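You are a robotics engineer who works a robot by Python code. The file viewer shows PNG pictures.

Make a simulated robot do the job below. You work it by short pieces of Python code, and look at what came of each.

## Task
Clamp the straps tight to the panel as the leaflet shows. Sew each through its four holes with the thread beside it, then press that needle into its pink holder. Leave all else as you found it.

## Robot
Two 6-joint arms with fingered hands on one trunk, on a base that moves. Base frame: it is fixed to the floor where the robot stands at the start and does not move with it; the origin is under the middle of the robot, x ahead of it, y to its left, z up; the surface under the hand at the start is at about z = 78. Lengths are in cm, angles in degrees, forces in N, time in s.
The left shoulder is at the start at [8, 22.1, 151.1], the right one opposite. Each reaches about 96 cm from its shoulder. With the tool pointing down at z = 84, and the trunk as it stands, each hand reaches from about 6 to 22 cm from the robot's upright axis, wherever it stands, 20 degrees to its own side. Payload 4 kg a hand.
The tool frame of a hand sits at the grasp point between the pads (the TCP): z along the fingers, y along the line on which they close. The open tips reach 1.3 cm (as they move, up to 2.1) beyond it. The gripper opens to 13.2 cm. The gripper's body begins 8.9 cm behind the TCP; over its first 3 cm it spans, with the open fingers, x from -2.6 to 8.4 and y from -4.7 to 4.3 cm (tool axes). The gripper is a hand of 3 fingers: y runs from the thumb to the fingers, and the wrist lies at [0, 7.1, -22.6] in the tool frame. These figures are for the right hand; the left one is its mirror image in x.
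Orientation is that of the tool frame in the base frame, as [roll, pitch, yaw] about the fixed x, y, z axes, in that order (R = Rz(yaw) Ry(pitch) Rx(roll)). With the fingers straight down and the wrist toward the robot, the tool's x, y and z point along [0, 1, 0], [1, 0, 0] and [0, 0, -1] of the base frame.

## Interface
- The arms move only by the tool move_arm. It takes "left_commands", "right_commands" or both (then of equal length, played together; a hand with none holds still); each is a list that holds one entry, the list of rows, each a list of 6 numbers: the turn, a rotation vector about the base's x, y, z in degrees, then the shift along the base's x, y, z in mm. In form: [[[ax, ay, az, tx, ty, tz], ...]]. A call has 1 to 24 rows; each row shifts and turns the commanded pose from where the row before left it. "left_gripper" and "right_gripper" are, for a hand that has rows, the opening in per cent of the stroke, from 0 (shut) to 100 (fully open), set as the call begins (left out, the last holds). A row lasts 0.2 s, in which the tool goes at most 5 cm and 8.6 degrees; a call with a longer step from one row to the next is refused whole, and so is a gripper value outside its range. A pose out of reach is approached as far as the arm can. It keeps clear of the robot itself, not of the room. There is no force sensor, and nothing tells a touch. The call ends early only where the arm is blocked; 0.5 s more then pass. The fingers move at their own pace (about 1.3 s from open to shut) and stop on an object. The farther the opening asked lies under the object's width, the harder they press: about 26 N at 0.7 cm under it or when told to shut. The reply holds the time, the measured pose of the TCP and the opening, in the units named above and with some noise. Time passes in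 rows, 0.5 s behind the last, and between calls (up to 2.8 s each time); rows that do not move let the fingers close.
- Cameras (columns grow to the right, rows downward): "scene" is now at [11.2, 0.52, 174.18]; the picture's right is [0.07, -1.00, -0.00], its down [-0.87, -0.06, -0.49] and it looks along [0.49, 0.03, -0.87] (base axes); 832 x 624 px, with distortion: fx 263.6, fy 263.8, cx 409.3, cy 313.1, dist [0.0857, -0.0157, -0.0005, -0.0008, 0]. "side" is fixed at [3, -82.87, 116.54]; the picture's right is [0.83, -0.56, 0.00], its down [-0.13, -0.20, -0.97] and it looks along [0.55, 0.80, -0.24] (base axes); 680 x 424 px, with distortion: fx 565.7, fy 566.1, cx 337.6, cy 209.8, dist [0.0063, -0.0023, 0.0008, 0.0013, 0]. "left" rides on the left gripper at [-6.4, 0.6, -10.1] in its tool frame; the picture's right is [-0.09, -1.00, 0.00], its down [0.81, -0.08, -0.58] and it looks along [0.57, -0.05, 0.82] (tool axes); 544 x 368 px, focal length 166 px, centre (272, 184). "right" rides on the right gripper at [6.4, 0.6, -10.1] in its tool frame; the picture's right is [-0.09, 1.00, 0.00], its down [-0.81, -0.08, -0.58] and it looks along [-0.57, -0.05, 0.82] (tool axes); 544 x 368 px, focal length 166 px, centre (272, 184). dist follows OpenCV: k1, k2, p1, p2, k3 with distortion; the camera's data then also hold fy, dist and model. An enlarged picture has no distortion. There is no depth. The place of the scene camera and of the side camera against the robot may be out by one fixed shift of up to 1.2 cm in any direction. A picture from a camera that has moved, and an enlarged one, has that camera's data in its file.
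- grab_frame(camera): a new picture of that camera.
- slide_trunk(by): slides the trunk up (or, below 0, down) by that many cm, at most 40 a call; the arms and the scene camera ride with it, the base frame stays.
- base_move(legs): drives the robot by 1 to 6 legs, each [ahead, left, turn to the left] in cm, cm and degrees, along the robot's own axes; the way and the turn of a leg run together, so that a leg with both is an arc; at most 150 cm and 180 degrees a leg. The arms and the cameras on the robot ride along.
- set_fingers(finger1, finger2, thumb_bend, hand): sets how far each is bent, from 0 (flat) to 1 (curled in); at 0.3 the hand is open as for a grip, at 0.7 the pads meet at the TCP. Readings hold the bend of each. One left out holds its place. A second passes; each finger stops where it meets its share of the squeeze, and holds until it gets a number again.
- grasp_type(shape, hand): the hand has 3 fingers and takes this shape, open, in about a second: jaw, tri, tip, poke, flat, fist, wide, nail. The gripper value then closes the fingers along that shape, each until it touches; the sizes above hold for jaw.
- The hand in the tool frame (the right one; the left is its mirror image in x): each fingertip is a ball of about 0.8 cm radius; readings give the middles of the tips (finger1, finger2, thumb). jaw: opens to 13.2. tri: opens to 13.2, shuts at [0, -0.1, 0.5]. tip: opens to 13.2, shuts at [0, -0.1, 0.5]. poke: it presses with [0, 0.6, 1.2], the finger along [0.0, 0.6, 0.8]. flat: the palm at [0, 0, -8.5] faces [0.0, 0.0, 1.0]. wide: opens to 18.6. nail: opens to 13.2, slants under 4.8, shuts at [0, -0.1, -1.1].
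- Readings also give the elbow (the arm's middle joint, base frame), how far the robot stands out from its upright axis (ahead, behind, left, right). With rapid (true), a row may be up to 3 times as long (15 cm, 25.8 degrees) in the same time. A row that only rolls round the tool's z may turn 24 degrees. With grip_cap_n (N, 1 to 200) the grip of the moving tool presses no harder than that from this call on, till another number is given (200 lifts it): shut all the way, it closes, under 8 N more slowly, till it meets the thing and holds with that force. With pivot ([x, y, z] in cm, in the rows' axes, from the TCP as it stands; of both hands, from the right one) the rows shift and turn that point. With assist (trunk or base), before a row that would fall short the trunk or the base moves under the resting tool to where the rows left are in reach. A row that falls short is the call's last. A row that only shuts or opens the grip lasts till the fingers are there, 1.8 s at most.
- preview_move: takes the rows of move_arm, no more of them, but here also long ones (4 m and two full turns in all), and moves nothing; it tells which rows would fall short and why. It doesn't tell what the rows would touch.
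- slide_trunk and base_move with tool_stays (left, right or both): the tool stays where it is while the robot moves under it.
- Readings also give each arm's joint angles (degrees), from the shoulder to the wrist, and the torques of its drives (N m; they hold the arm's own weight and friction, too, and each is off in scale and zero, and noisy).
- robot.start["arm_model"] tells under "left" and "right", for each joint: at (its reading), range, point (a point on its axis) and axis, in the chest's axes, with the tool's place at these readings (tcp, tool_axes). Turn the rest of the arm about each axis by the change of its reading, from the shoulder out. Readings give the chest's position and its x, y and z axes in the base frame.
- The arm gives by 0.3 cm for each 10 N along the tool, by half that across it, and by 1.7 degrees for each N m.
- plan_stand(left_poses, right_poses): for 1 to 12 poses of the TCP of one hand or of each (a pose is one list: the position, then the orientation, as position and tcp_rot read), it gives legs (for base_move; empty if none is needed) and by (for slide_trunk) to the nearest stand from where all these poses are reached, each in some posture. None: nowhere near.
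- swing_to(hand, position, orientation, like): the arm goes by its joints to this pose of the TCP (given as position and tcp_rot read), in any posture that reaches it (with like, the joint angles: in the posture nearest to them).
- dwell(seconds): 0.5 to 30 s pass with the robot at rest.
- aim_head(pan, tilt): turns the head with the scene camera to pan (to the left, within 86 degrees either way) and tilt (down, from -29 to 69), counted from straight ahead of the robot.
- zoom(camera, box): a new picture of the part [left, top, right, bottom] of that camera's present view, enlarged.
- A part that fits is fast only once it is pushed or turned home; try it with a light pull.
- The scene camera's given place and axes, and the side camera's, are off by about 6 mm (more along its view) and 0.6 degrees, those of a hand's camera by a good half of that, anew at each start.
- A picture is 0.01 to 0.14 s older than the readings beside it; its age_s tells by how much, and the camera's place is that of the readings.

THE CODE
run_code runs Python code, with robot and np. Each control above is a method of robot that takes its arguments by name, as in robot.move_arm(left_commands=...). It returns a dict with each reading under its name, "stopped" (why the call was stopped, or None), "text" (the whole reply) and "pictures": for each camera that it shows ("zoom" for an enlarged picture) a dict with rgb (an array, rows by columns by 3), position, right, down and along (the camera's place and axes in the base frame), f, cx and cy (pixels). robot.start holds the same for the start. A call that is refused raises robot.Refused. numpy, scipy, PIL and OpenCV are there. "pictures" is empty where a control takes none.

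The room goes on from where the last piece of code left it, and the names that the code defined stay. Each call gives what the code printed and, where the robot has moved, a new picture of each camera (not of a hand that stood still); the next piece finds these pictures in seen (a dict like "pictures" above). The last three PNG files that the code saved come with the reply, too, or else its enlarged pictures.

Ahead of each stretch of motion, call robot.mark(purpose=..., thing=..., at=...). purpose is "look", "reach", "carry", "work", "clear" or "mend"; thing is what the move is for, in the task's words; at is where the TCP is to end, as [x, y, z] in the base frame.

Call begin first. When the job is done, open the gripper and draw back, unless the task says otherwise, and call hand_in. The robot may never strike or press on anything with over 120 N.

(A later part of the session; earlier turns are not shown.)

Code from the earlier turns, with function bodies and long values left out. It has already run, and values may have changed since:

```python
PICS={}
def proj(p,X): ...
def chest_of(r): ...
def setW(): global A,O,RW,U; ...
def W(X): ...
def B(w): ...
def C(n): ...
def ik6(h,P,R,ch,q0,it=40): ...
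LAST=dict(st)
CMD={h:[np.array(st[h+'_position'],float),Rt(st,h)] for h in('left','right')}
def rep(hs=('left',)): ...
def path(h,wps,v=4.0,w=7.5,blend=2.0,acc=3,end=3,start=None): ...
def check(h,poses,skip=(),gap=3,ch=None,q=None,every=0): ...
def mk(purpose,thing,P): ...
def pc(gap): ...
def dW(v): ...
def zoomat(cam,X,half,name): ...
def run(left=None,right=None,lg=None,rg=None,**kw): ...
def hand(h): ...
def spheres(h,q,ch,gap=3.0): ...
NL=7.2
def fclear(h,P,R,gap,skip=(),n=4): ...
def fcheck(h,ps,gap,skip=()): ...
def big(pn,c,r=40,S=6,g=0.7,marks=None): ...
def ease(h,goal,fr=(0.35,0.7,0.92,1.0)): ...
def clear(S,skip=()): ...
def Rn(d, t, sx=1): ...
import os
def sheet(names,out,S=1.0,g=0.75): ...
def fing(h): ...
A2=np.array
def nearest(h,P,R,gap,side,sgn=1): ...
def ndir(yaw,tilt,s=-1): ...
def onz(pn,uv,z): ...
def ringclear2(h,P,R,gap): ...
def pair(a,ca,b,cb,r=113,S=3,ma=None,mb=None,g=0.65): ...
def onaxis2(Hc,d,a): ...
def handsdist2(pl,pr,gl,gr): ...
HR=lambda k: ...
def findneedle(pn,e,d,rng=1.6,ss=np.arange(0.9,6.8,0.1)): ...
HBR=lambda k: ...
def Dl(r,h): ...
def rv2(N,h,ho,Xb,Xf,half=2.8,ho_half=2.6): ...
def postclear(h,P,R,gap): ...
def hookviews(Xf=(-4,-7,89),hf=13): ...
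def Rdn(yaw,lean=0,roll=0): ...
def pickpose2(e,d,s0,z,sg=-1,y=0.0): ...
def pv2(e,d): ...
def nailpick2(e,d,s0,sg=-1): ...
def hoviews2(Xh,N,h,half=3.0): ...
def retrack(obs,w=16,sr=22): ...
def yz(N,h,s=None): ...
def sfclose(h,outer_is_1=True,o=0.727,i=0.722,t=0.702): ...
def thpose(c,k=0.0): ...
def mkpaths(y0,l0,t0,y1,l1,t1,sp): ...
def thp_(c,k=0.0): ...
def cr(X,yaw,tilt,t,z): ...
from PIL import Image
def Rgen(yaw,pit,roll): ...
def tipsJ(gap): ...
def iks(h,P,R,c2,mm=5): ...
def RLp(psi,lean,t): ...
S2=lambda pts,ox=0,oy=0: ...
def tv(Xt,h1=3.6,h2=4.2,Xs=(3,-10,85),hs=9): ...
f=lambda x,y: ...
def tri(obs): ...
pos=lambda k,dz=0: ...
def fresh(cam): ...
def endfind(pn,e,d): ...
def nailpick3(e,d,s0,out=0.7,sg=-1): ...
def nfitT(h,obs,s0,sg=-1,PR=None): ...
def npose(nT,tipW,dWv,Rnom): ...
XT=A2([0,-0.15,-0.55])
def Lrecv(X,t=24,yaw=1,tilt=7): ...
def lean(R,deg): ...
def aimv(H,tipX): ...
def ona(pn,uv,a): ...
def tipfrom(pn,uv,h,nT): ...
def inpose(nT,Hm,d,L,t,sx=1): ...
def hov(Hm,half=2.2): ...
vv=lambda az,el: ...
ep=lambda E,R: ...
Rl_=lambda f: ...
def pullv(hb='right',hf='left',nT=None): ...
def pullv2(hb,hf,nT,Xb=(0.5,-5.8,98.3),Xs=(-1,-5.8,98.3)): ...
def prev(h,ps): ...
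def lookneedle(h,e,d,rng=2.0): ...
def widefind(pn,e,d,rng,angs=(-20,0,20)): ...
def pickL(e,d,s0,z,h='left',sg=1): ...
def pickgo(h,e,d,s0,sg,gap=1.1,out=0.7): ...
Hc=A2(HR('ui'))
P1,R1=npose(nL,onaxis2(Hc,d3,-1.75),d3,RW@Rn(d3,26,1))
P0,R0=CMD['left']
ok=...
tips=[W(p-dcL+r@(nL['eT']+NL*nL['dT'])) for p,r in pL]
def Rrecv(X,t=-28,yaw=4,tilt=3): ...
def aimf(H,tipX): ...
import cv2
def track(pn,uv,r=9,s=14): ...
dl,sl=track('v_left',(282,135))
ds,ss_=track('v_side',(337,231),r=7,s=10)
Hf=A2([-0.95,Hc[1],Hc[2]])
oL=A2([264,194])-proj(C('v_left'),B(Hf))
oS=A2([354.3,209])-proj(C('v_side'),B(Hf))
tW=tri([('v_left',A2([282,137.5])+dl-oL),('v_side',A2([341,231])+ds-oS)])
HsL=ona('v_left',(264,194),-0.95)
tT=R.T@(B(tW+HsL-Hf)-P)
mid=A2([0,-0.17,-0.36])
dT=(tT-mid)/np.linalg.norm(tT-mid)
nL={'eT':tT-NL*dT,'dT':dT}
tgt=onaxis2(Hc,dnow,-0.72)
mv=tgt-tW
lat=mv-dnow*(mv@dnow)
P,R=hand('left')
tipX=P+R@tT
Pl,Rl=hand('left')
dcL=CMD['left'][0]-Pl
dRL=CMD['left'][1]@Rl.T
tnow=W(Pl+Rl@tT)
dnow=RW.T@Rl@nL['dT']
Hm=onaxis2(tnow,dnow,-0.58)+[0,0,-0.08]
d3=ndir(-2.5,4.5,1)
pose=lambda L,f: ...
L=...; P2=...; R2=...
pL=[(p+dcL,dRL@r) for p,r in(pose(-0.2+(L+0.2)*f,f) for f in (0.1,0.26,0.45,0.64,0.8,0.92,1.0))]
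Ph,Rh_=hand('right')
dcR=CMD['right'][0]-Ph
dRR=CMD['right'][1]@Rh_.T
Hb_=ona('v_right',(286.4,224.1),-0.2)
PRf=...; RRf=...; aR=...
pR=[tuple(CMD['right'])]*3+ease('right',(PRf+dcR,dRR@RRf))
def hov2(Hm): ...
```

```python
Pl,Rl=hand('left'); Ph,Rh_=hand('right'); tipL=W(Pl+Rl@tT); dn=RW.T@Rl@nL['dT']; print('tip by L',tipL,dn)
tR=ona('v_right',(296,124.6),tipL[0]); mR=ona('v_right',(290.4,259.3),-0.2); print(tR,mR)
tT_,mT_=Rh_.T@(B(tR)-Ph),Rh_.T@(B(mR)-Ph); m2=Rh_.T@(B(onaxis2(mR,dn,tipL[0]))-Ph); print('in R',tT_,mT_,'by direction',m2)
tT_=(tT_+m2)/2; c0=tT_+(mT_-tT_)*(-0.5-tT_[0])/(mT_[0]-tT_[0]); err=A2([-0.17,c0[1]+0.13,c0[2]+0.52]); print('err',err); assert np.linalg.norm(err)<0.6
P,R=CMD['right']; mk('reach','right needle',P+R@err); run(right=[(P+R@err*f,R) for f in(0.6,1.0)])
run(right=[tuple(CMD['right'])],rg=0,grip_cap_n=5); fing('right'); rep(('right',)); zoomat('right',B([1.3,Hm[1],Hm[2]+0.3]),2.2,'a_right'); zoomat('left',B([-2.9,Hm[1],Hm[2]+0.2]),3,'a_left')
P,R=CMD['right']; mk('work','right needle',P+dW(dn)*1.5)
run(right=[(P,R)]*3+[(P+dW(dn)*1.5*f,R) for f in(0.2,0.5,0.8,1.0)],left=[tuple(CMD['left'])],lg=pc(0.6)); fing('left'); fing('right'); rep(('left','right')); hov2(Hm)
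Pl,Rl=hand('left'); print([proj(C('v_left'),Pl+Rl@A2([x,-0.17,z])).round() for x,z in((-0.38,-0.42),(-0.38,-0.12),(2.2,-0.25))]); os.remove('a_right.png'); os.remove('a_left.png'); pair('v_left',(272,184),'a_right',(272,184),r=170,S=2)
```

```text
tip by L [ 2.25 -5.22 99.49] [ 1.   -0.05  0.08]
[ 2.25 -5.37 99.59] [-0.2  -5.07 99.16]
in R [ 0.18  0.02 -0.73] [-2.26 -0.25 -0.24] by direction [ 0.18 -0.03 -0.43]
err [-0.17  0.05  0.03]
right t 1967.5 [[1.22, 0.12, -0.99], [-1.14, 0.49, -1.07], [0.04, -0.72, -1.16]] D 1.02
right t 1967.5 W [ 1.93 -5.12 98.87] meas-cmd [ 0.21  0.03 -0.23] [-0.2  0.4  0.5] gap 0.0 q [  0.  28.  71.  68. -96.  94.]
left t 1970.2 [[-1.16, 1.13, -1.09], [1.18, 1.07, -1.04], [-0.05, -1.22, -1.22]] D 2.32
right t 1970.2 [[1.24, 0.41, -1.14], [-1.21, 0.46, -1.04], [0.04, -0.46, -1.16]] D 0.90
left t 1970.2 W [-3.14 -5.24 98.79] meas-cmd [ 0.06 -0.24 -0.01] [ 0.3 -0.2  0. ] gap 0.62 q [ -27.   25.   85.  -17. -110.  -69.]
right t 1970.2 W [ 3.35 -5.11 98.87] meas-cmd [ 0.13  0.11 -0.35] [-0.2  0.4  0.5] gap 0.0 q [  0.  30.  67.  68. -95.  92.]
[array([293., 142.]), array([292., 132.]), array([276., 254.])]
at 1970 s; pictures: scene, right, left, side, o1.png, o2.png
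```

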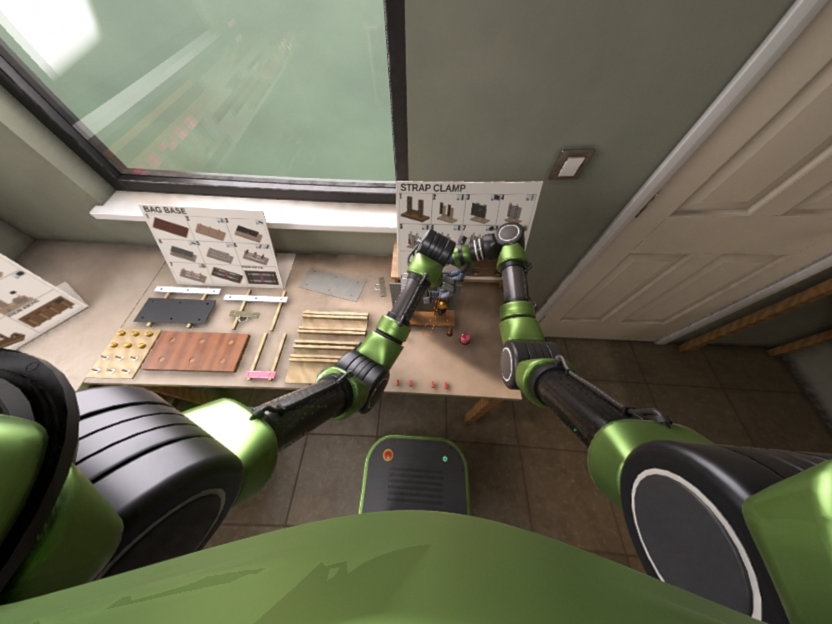

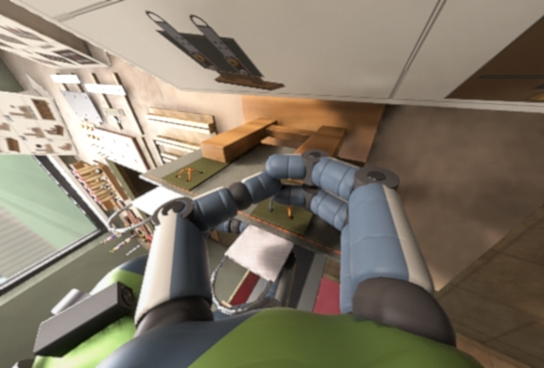

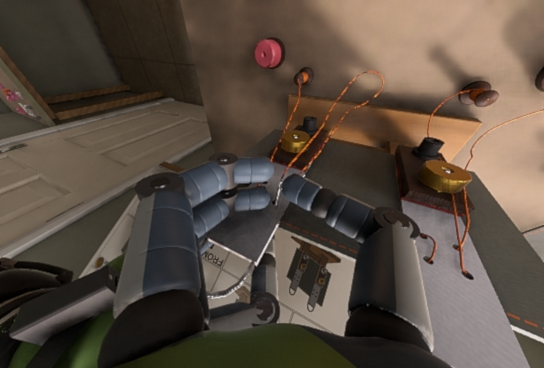

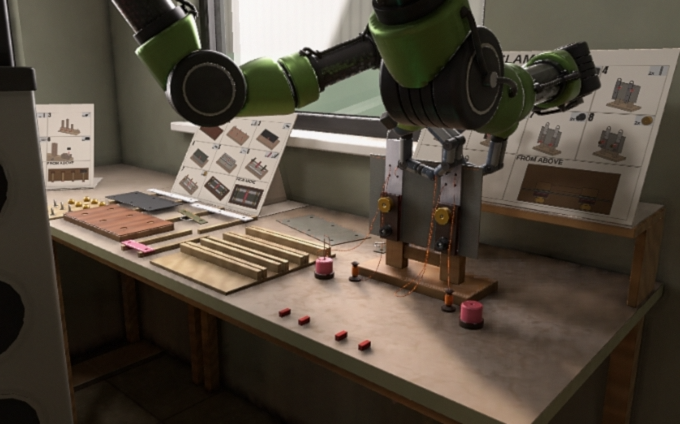

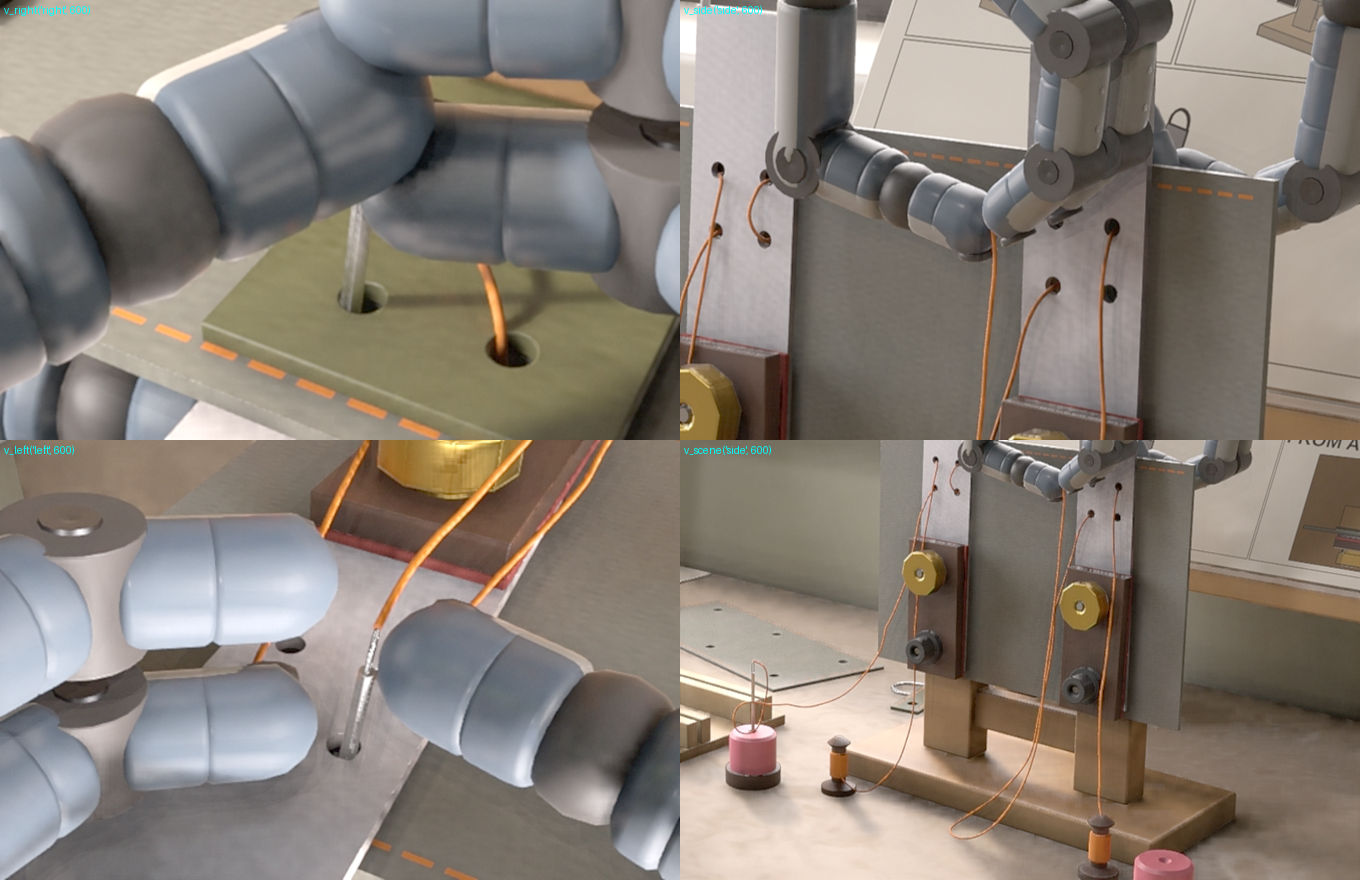

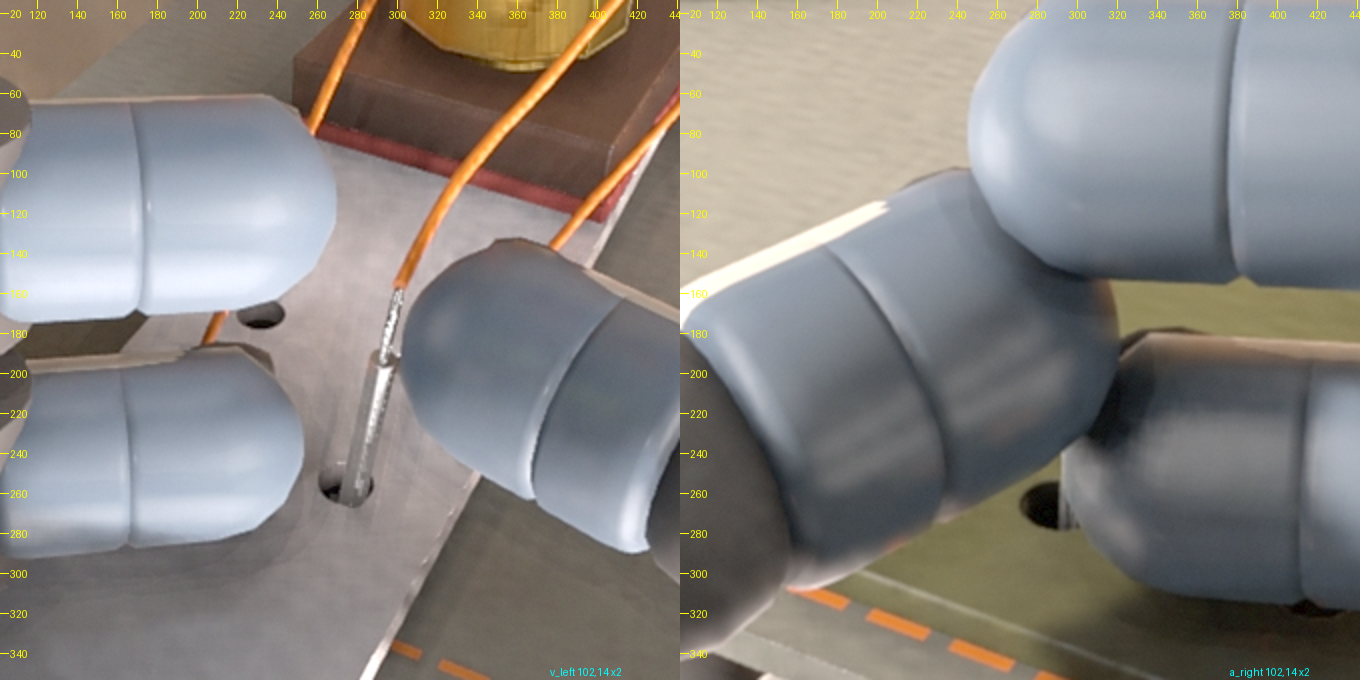

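```python
P,R=CMD['left']; Pn=P+R@[0.05,-0.15,-0.15]; mk('work','right needle',Pn)
run(left=[(P+(Pn-P)*0.6,R),(Pn,R)]); run(left=[(Pn,R)],lg=0,grip_cap_n=5); fing('left')
P,R=CMD['right']; Pn=P-dW(dn)*1.42+R@[0,0,0.05]; mk('reach','right needle',Pn)
run(right=[(P,R)]*2+[(P+(Pn-P)*f,R) for f in(0.25,0.6,0.88,1.0)],rg=pc(0.75)); rep(('right',)); hov2(Hm); zoomat('right',B([1.7,Hm[1],Hm[2]+0.3]),2.6,'a_right'); os.remove('a_right.png')
Ph,Rh_=hand('right'); print([proj(C('a_right'),Ph+Rh_@A2([x,-0.13,z])).round() for x,z in((1.75,-0.5),(1.75,-0.2),(-2.1,-0.5))]); pair('a_right',(272,184),'v_side',(340,212),r=170,S=2)
```

```text
left t 1971.8 [[-1.25, 0.51, -1.12], [1.23, 0.7, -1.06], [0.02, -0.62, -1.3]] D 1.23
right t 1974.0 W [ 2.03 -4.8  98.78] meas-cmd [ 0.22  0.33 -0.28] [-0.2  0.4  0.4] gap 0.76 q [ -0.  28.  71.  68. -96.  94.]
[array([270.,  51.]), array([270.,  41.]), array([293., 271.])]
at 1977 s; pictures: scene, right, left, side, o1.png, o2.png
```

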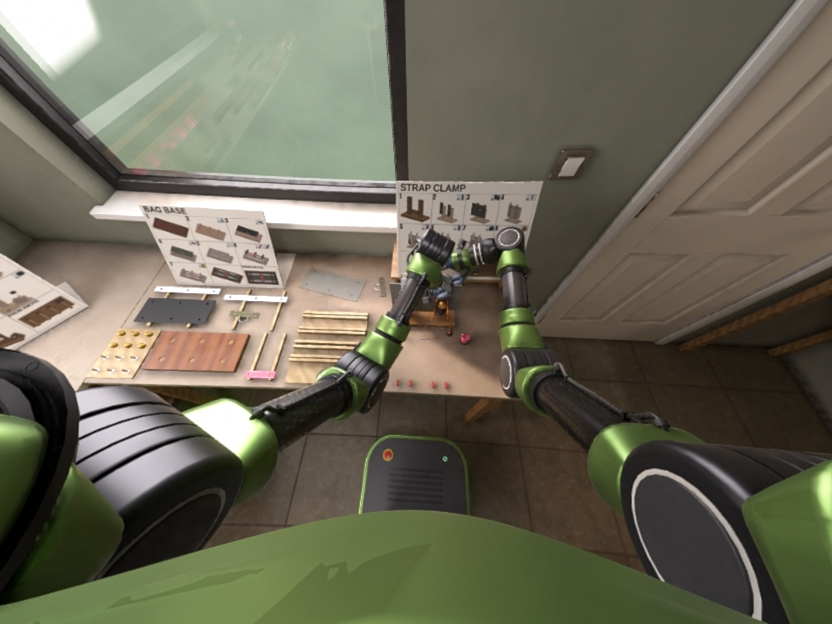

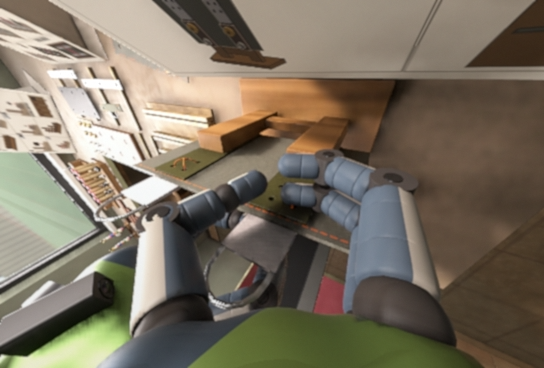

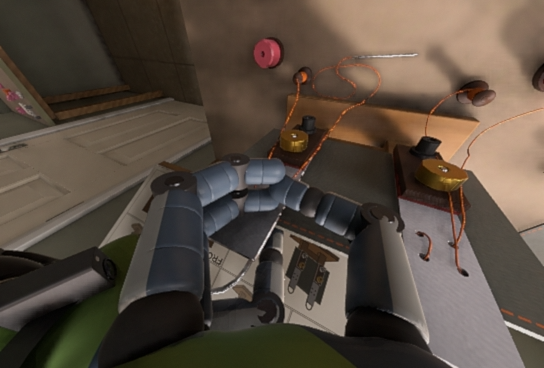

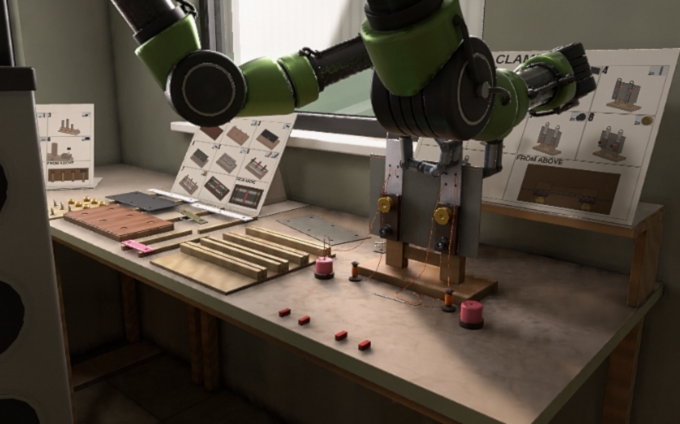

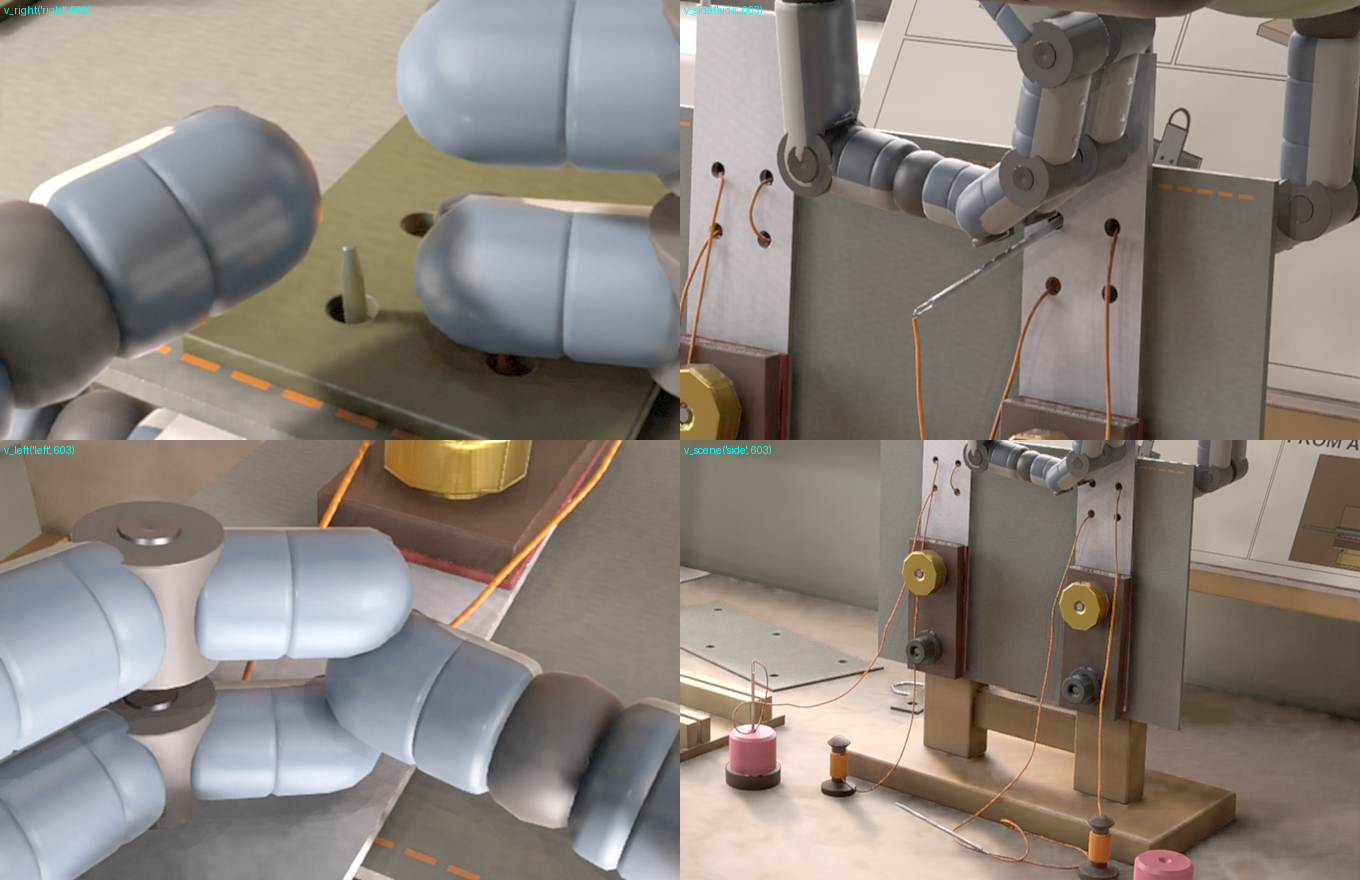

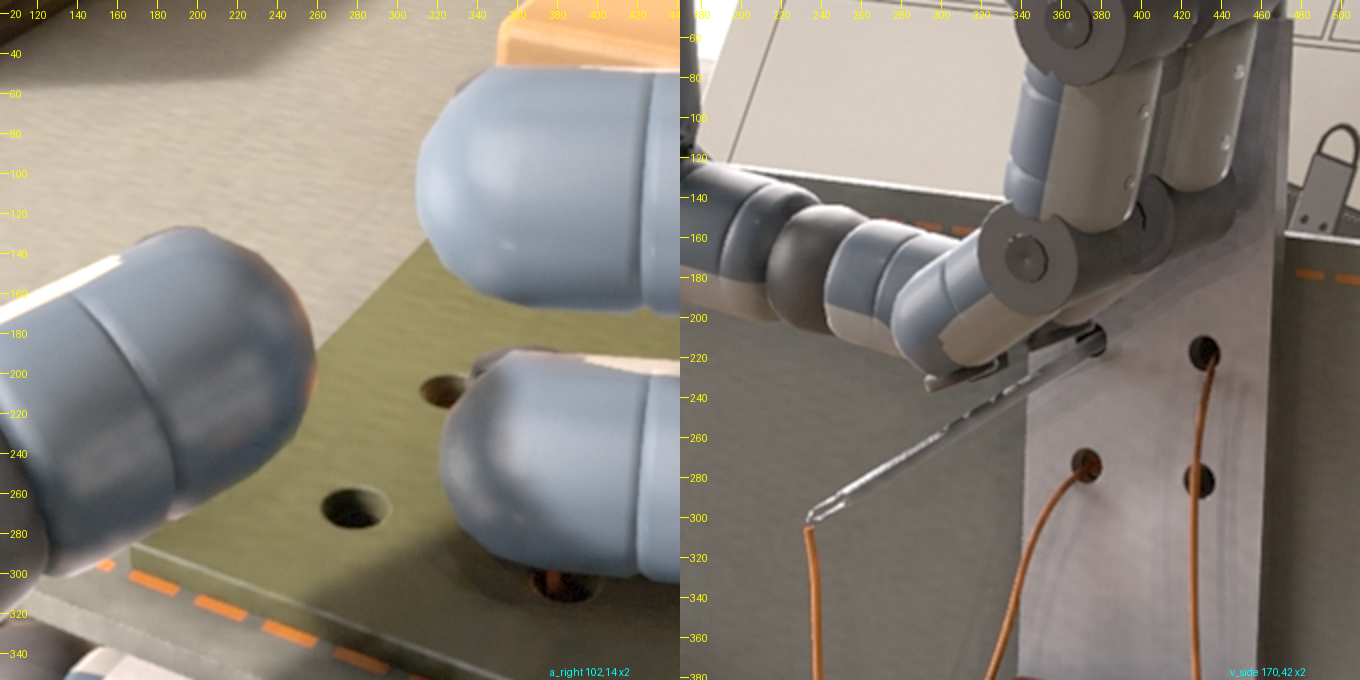

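```python
for c in('left','side','scene'): fresh(c)
zoomat('left',B([-9,-3,78]),9,'v_left'); zoomat('side',B([-9,-3,79]),6,'v_side'); zoomat('scene',B([-9,-3,79]),9,'v_scene')
nm=['v_left','v_side','v_scene']; [os.remove(n+'.png') for n in nm]; sheet(nm,'o1.png',g=0.8)
for n in('v_left','v_side'): print(n,[(x,proj(C(n),B([*x,78.18])).round().tolist()) for x in((-10,0),(-10,-5),(-15,0))])
```

```text
v_left [((-10, 0), [350.0, 139.0]), ((-10, -5), [236.0, 133.0]), ((-15, 0), [414.0, -29.0])]
v_side [((-10, 0), [233.0, 221.0]), ((-10, -5), [377.0, 269.0]), ((-15, 0), [122.0, 274.0])]
at 1981 s; pictures: o1.png
```

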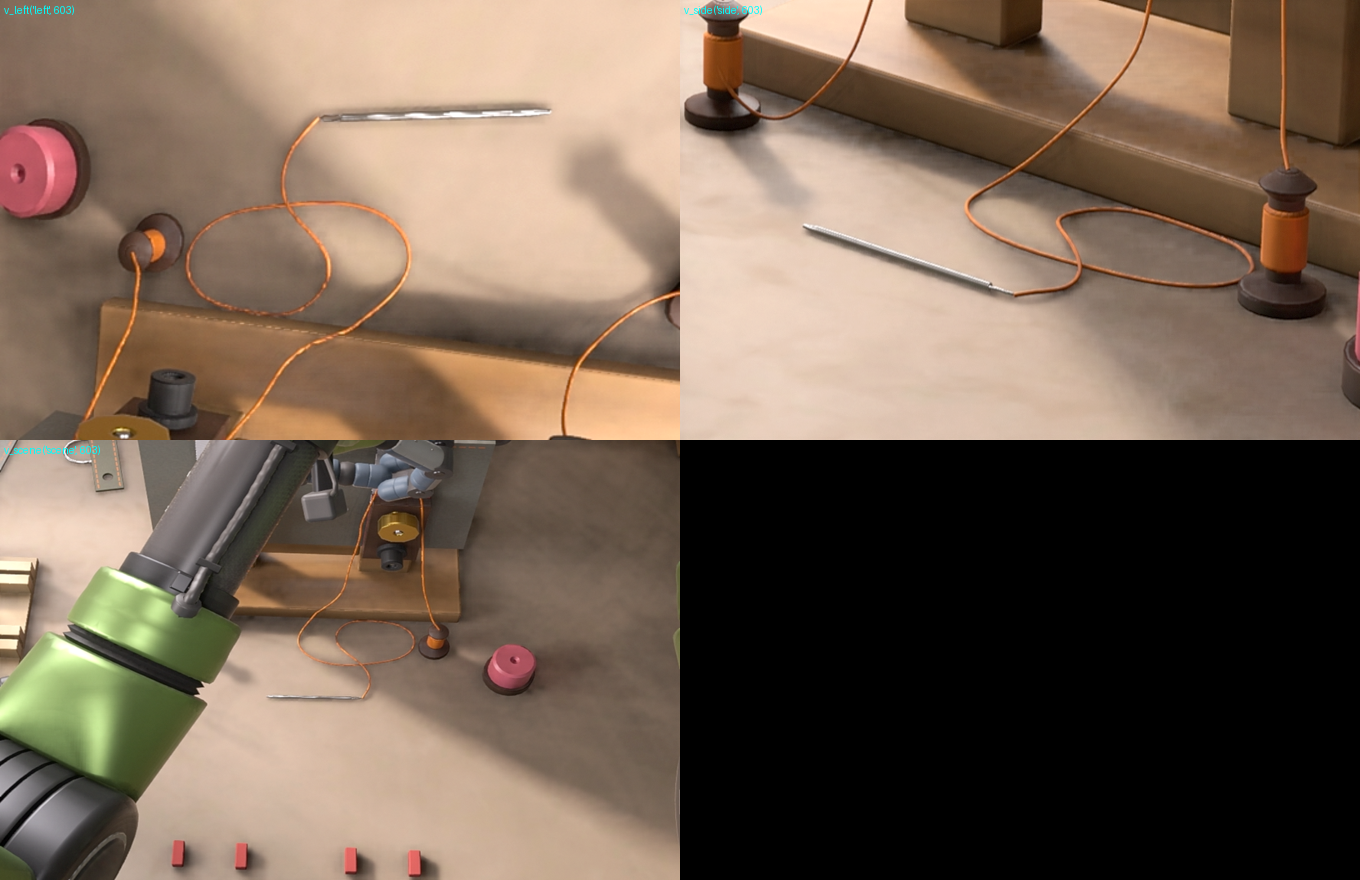

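```python
f2=lambda x,y:(x*0.8,y*368/440)
eL=onz('v_left',f2(321,118),78.18); tL=onz('v_left',f2(551,111),78.18); dL_=(tL-eL)/np.linalg.norm(tL-eL); print(eL,tL,np.linalg.norm(tL-eL)); ch=chest_of(LAST)
yw=np.degrees(np.arctan2(dL_[1],dL_[0]))
for a_ in(-11.5,-13.5):
    for ro in(-8,-12):
        Pq=B([a_,-1.8,77.7]); Rq=Rdn(yw,0,ro); q,e=ik6('left',Pq,Rq,ch,A2([-30,5,80,0,-100,20.])); print(a_,ro,q.round(),[c for c in fclear('left',Pq,Rq,1.2,n=4) if c[1]!='table'][:2],clear(spheres('left',q,ch,1.2))[1:3])
Ppk=B(eL+1.9*dL_+[-1.8,0,0]); Ppk[2]=81.0; Rpk=Rdn(yw,0,-13); P,R=CMD['left']
pL=path('left',[(P+dW([-2.5,0.3,-0.6]),lean(R,-4)),(B([-10.5,-3.5,91]),Rdn(22,-14,-28)),(B([-13,-2.3,85]),Rdn(62,-4,-25)),(Ppk,Rpk)],v=2.2,w=8,blend=2,acc=3,end=4); check('left',pL,gap=1.6); fcheck('left',pL[3:],1.6)
assert prev('left',pL)[0]
mk('mend','right needle',Ppk); run(left=pL,lg=pc(1.6)); rep(('left',))
zoomat('left',B(eL+3.6*dL_+[-1.8,0,0]),6.5,'v_left'); zoomat('side',B(eL+3.6*dL_+[-1.8,0,0]),4,'v_side'); os.remove('v_left.png'); os.remove('v_side.png'); pair('v_left',(272,184),'v_side',(340,212),r=170,S=2,g=0.9)
```

```text
[-11.27  -4.45  78.18] [-11.6    2.65  78.18] 7.103411391237245
-11.5 -8 [ -28.   25.   50.   16. -103.   30.] [(0.8, 'pan', 'wrist'), (0.8, 'sR', 'wrist')] [(0.9, 'pan', 'wrist'), (0.9, 'sR', 'wrist')]
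-11.5 -12 [ -29.   22.   55.   14. -101.   31.] [(2.4, 'sR', 'wrist'), (2.5, 'pan', 'wrist')] [(2.4, 'sR', 'wrist'), (2.5, 'pan', 'wrist')]
-13.5 -8 [ -29.   22.   56.   17. -105.   32.] [(2.8, 'pan', 'wrist'), (2.8, 'sR', 'wrist')] [(2.8, 'sR', 'wrist'), (2.9, 'pan', 'wrist')]
-13.5 -12 [ -30.   19.   60.   15. -103.   33.] [(4.4, 'sR', 'wrist'), (4.5, 'blk2', 'thumb')] [(4.4, 'sR', 'wrist'), (4.5, 'pan', 'wrist')]
left 17 rows; ikerr 0.0 joint margin (np.float64(4.7), 11, array([ -33.,   11.,   82.,    1., -110.,   13.])) max step 9 end q [ -31.   18.   68.   15. -108.   35.] 
   clear [(0.7, 'sR', 'tip', 0), (1.0, 'pan', 'tip', 0), (1.3, 'gR', 'tip', 0), (1.3, 'table', 'tip', 16)]
  fine left [(2.8, 'table', 'thumb', 13), (3.5, 'nutR', 'fing', 0), (4.2, 'capR', 'hub', 13), (4.3, 'sR', 'hub', 0), (4.4, 'redR', 'fing', 0)]
left t 1987.7 W [-12.92  -2.85  80.93] meas-cmd [ 0.23 -0.3  -0.07] [ 0.5  0.2 -0.1] gap 1.58 q [ -31.   18.   68.   15. -108.   36.]
at 1988 s; pictures: scene, left, side, o2.png
```

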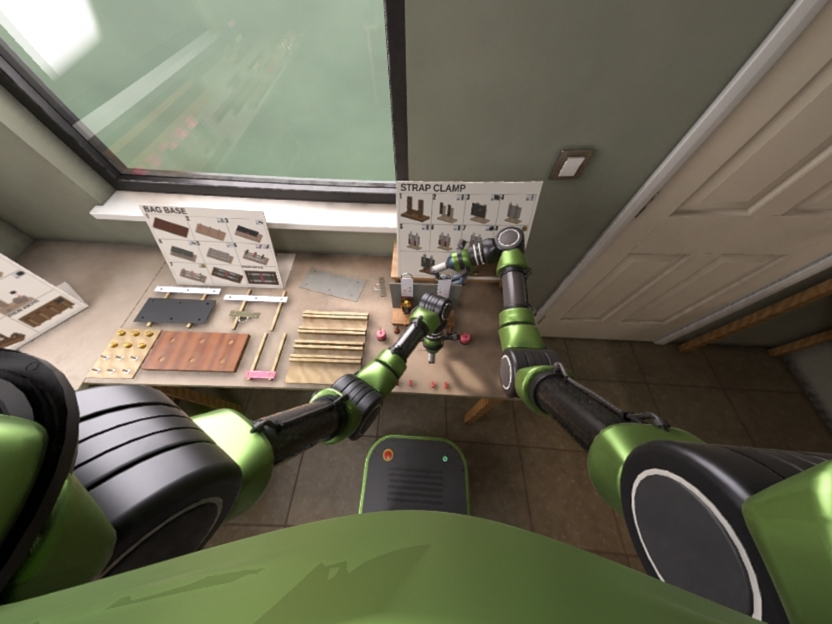

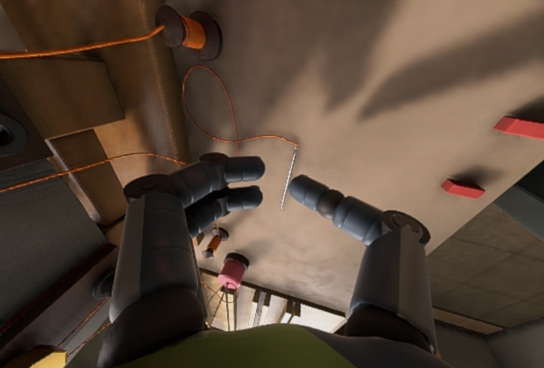

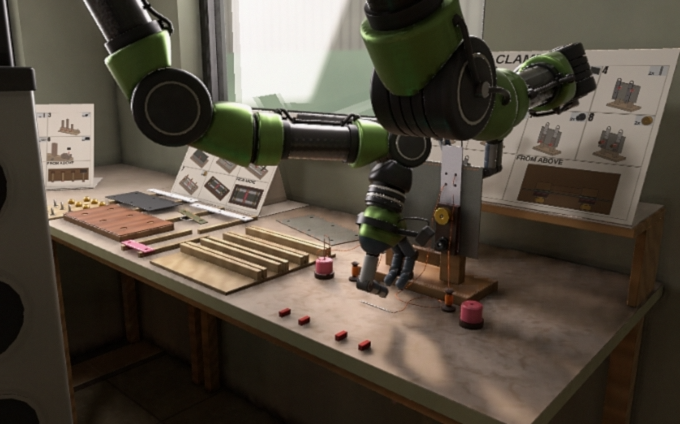

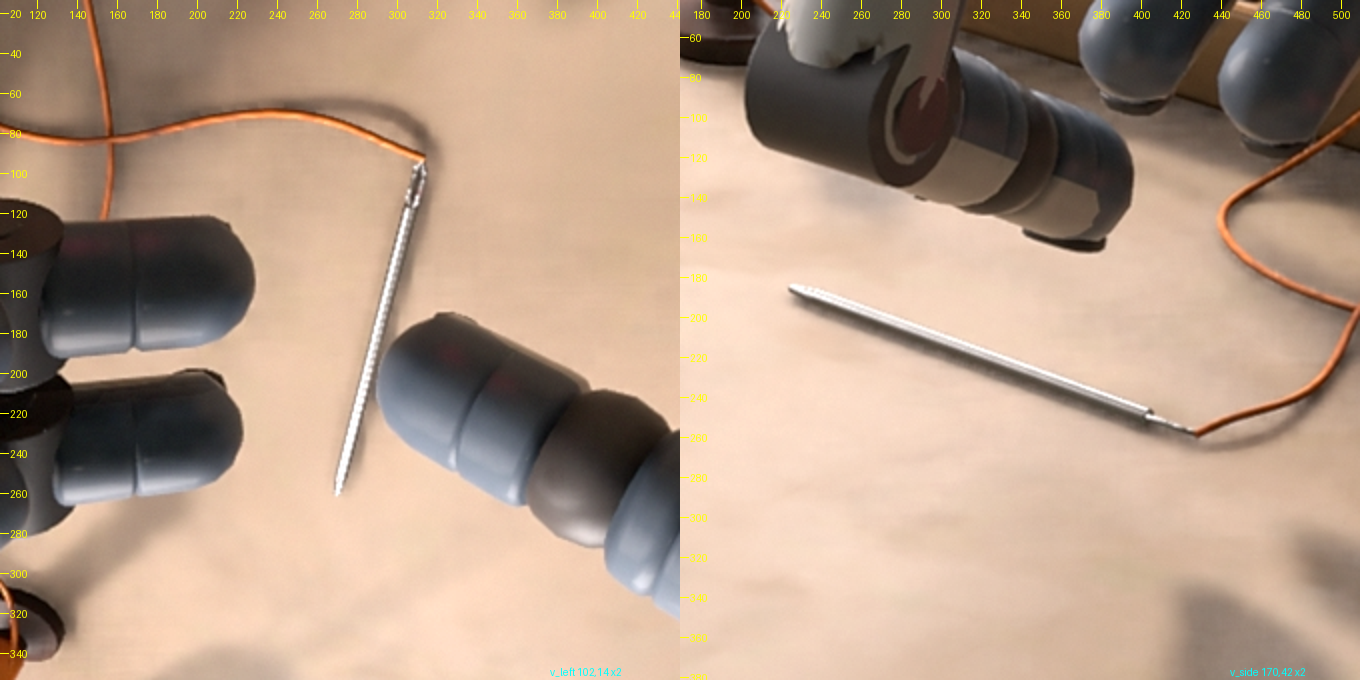

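```python
eL=onz('v_left',(312,94),78.18); tL=onz('v_left',(270,260),78.18); d1=(tL-eL)/np.linalg.norm(tL-eL); e1=(eL+tL)/2-3.6*d1; print(e1,d1,np.linalg.norm(tL-eL))
fresh('left'); zoomat('left',B(e1+3.6*d1),5,'p_left'); os.remove('p_left.png'); r=findneedle('p_left',e1,d1,rng=0.9); o=endfind('p_left',r[0],r[1]); print(r,o); assert r[2]>1.6
e2=r[0]+np.clip(o,-0.3,0.3)*r[1]; nv=A2([-d1[1],d1[0],0]); e2=e2+nv*((e2+1.9*r[1]-e1-1.9*d1)@nv)*0.5
Pg,Rg=pickL(e2,r[1],2.02,79.0); mk('reach','right needle',Pg); run(left=ease('left',(Pg,Rg),(0.3,0.7,1.0)),lg=pc(1.2))
zoomat('left',B(e2+3.6*r[1]),4.6,'p_left'); os.remove('p_left.png'); r2=findneedle('p_left',e2,r[1],rng=0.6); o=endfind('p_left',r2[0],r2[1]); print(r2,o); assert r2[2]>1.3
pickgo('left',r2[0]+np.clip(o,-0.3,0.3)*r2[1],r2[1],2.02,1)
```

```text
[-13.87  -4.43  78.18] [0.01 1.   0.  ] 7.182050378732596
(array([-14.02,  -4.43,  78.18]), array([0.01, 1.  , 0.  ]), np.float64(4.7), np.float64(0.14)) 0.2
(array([-14.26,  -4.22,  78.18]), array([0.02, 1.  , 0.  ]), np.float64(3.4), np.float64(0.16)) 0.0
[(3.2, 'sR', 'wrist'), (3.3, 'pan', 'wrist')]
left t 1995.5 [[-1.18, 0.66, -1.04], [1.18, 0.59, -1.08], [-0.03, -0.46, -1.4]] D 1.08
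left t 1995.5 W [-13.93  -2.2   77.6 ] meas-cmd [ 0.09 -0.23  0.15] [0.2 0.2 0.2] gap 0.02 q [ -30.   21.   56.   16. -106.   30.]
left t 1997.4 [[-1.18, 0.49, -1.07], [1.18, 0.59, -1.08], [-0.03, -0.46, -1.4]] D 1.00
at 1997 s; pictures: scene, left, side, o1.png
```

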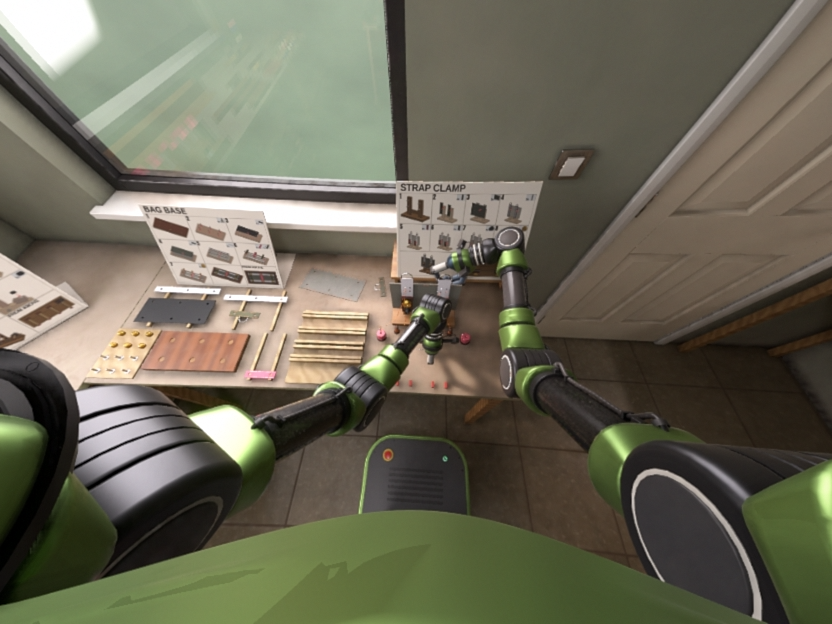

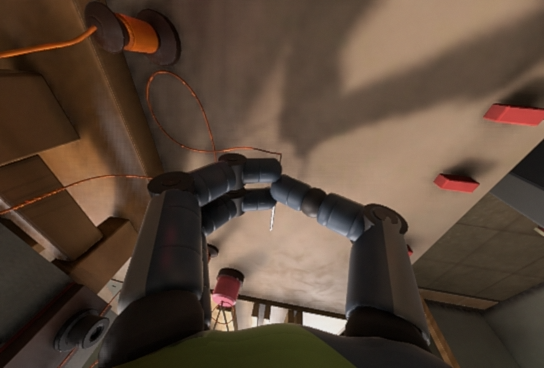

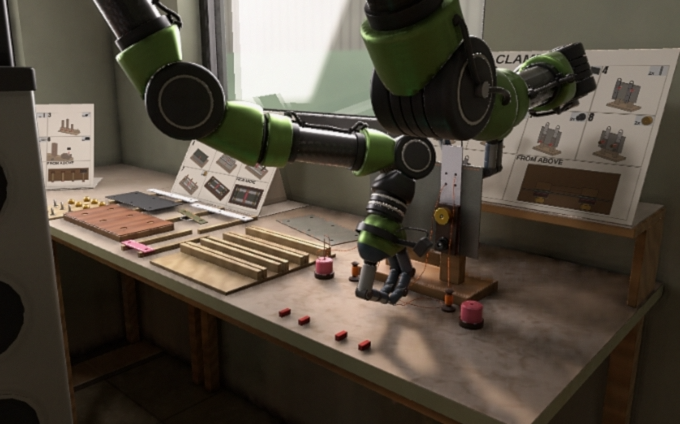

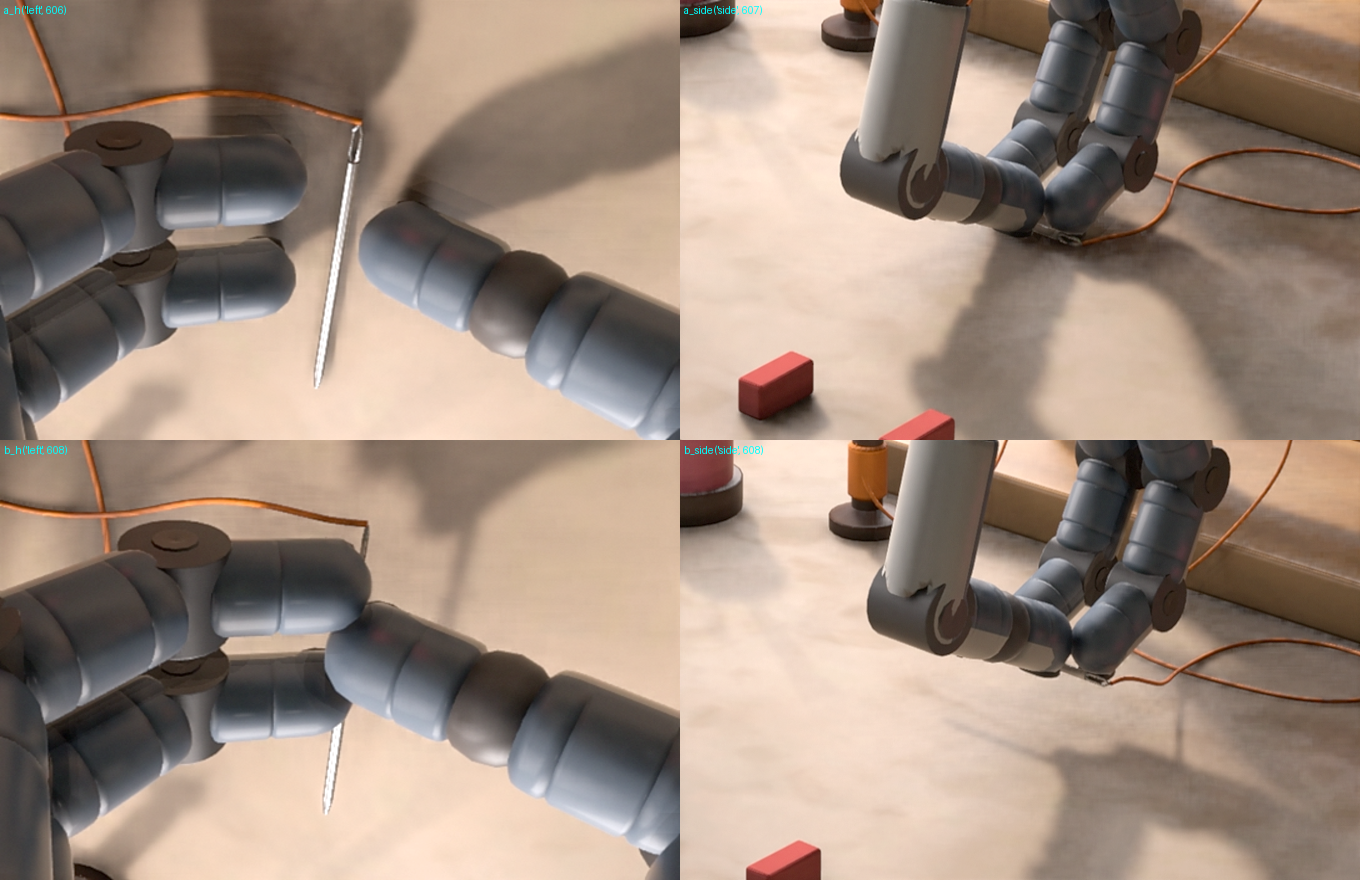

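```python
nL=nfitT('left',[('b_h','tip',(260.8,312)),('b_h','on',(269.6,239.2)),('b_h','eye',(293.6,71.1))],2.0,sg=1)
d3=ndir(-2,6,1); dcL=dW([-0.14,0.2,0.1])
P1,R1=npose(nL,onaxis2(Hc,d3,-1.75),d3,RW@Rn(d3,26,1)); P0,R0=CMD['left']
wps=[(P0+dW([0,0,2.5]),Rdn(78,0,-17)),(B([-13.5,-2.5,86]),Rdn(52,-6,-26)),(B([-12.5,-3.3,92]),Rdn(20,-15,-28)),(P1+dcL+dW([-2.6,0.2,-0.9]),lean(R1,-8)),(P1+dcL,R1)]
pL=path('left',wps,v=2.0,w=7.5,blend=2,acc=2,end=5); check('left',pL,gap=0); ok,t=prev('left',pL); print(ok,t)
tips=[W(p-dcL+r@(nL['eT']+NL*nL['dT'])) for p,r in pL]; fcheck('left',pL[3:],-0.5); assert ok and max(t[0] for t in tips)<-1.6
mk('carry','right needle',P1); run(left=pL); rep(('left',)); fing('left')
P,R=hand('left'); tipX=P+R@(nL['eT']+NL*nL['dT']); print('tip',W(tipX)); aimf(Hc,tipX)
```

```text
fit s0 1.94 eT [-1.94 -0.11 -0.31] tipT [ 5.26 -0.1  -0.53] off [] res [-0.2  0.6 -0.   0.  -0.5 -0.5  0.1  0.7 -0.1 -0. ]
left 17 rows; ikerr 0.0 joint margin (np.float64(1.7), 16, array([ -28.,   22.,   90.,  -16., -113.,  -70.])) max step 9 end q [ -28.   22.   90.  -16. -113.  -70.] 
   clear [(0.5, 'table', 'tip', 0), (3.8, 'sL', 'palm', 16), (4.0, 'sR', 'tip', 16), (4.3, 'nutR', 'tip', 16)]
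True every row is in reach
left fingertips at the last pose, as now bent (base frame): [[63.6, -16.4, 99.5], [66.0, -16.1, 99.7], [64.6, -15.2, 99.4]]
  fine left [(3.3, 'sR', 'box', 13), (3.5, 'sL', 'box', 13), (4.2, 'pan', 'hub', 13), (4.5, 'gR', 'hub', 13), (5.3, 'nutR', 'fing', 13)]
left t 2001.4 W [-7.03 -4.83 98.4 ] meas-cmd [ 0.08 -0.09  0.02] [ 0.2 -0.3  0.1] gap 0.02 q [ -28.   21.   92.  -16. -114.  -70.]
left t 2001.4 [[-1.18, 0.49, -1.07], [1.2, 0.5, -1.09], [-0.03, -0.46, -1.4]] D 0.96
tip [-1.82 -4.77 99.29]
v_left hole px [271.9 197.8] tip px [279.4 168.6]
v_side hole px [352.5 208.5] tip px [331.7 210.3]
at 2003 s; pictures: scene, left, side, o1.png, o2.png
```

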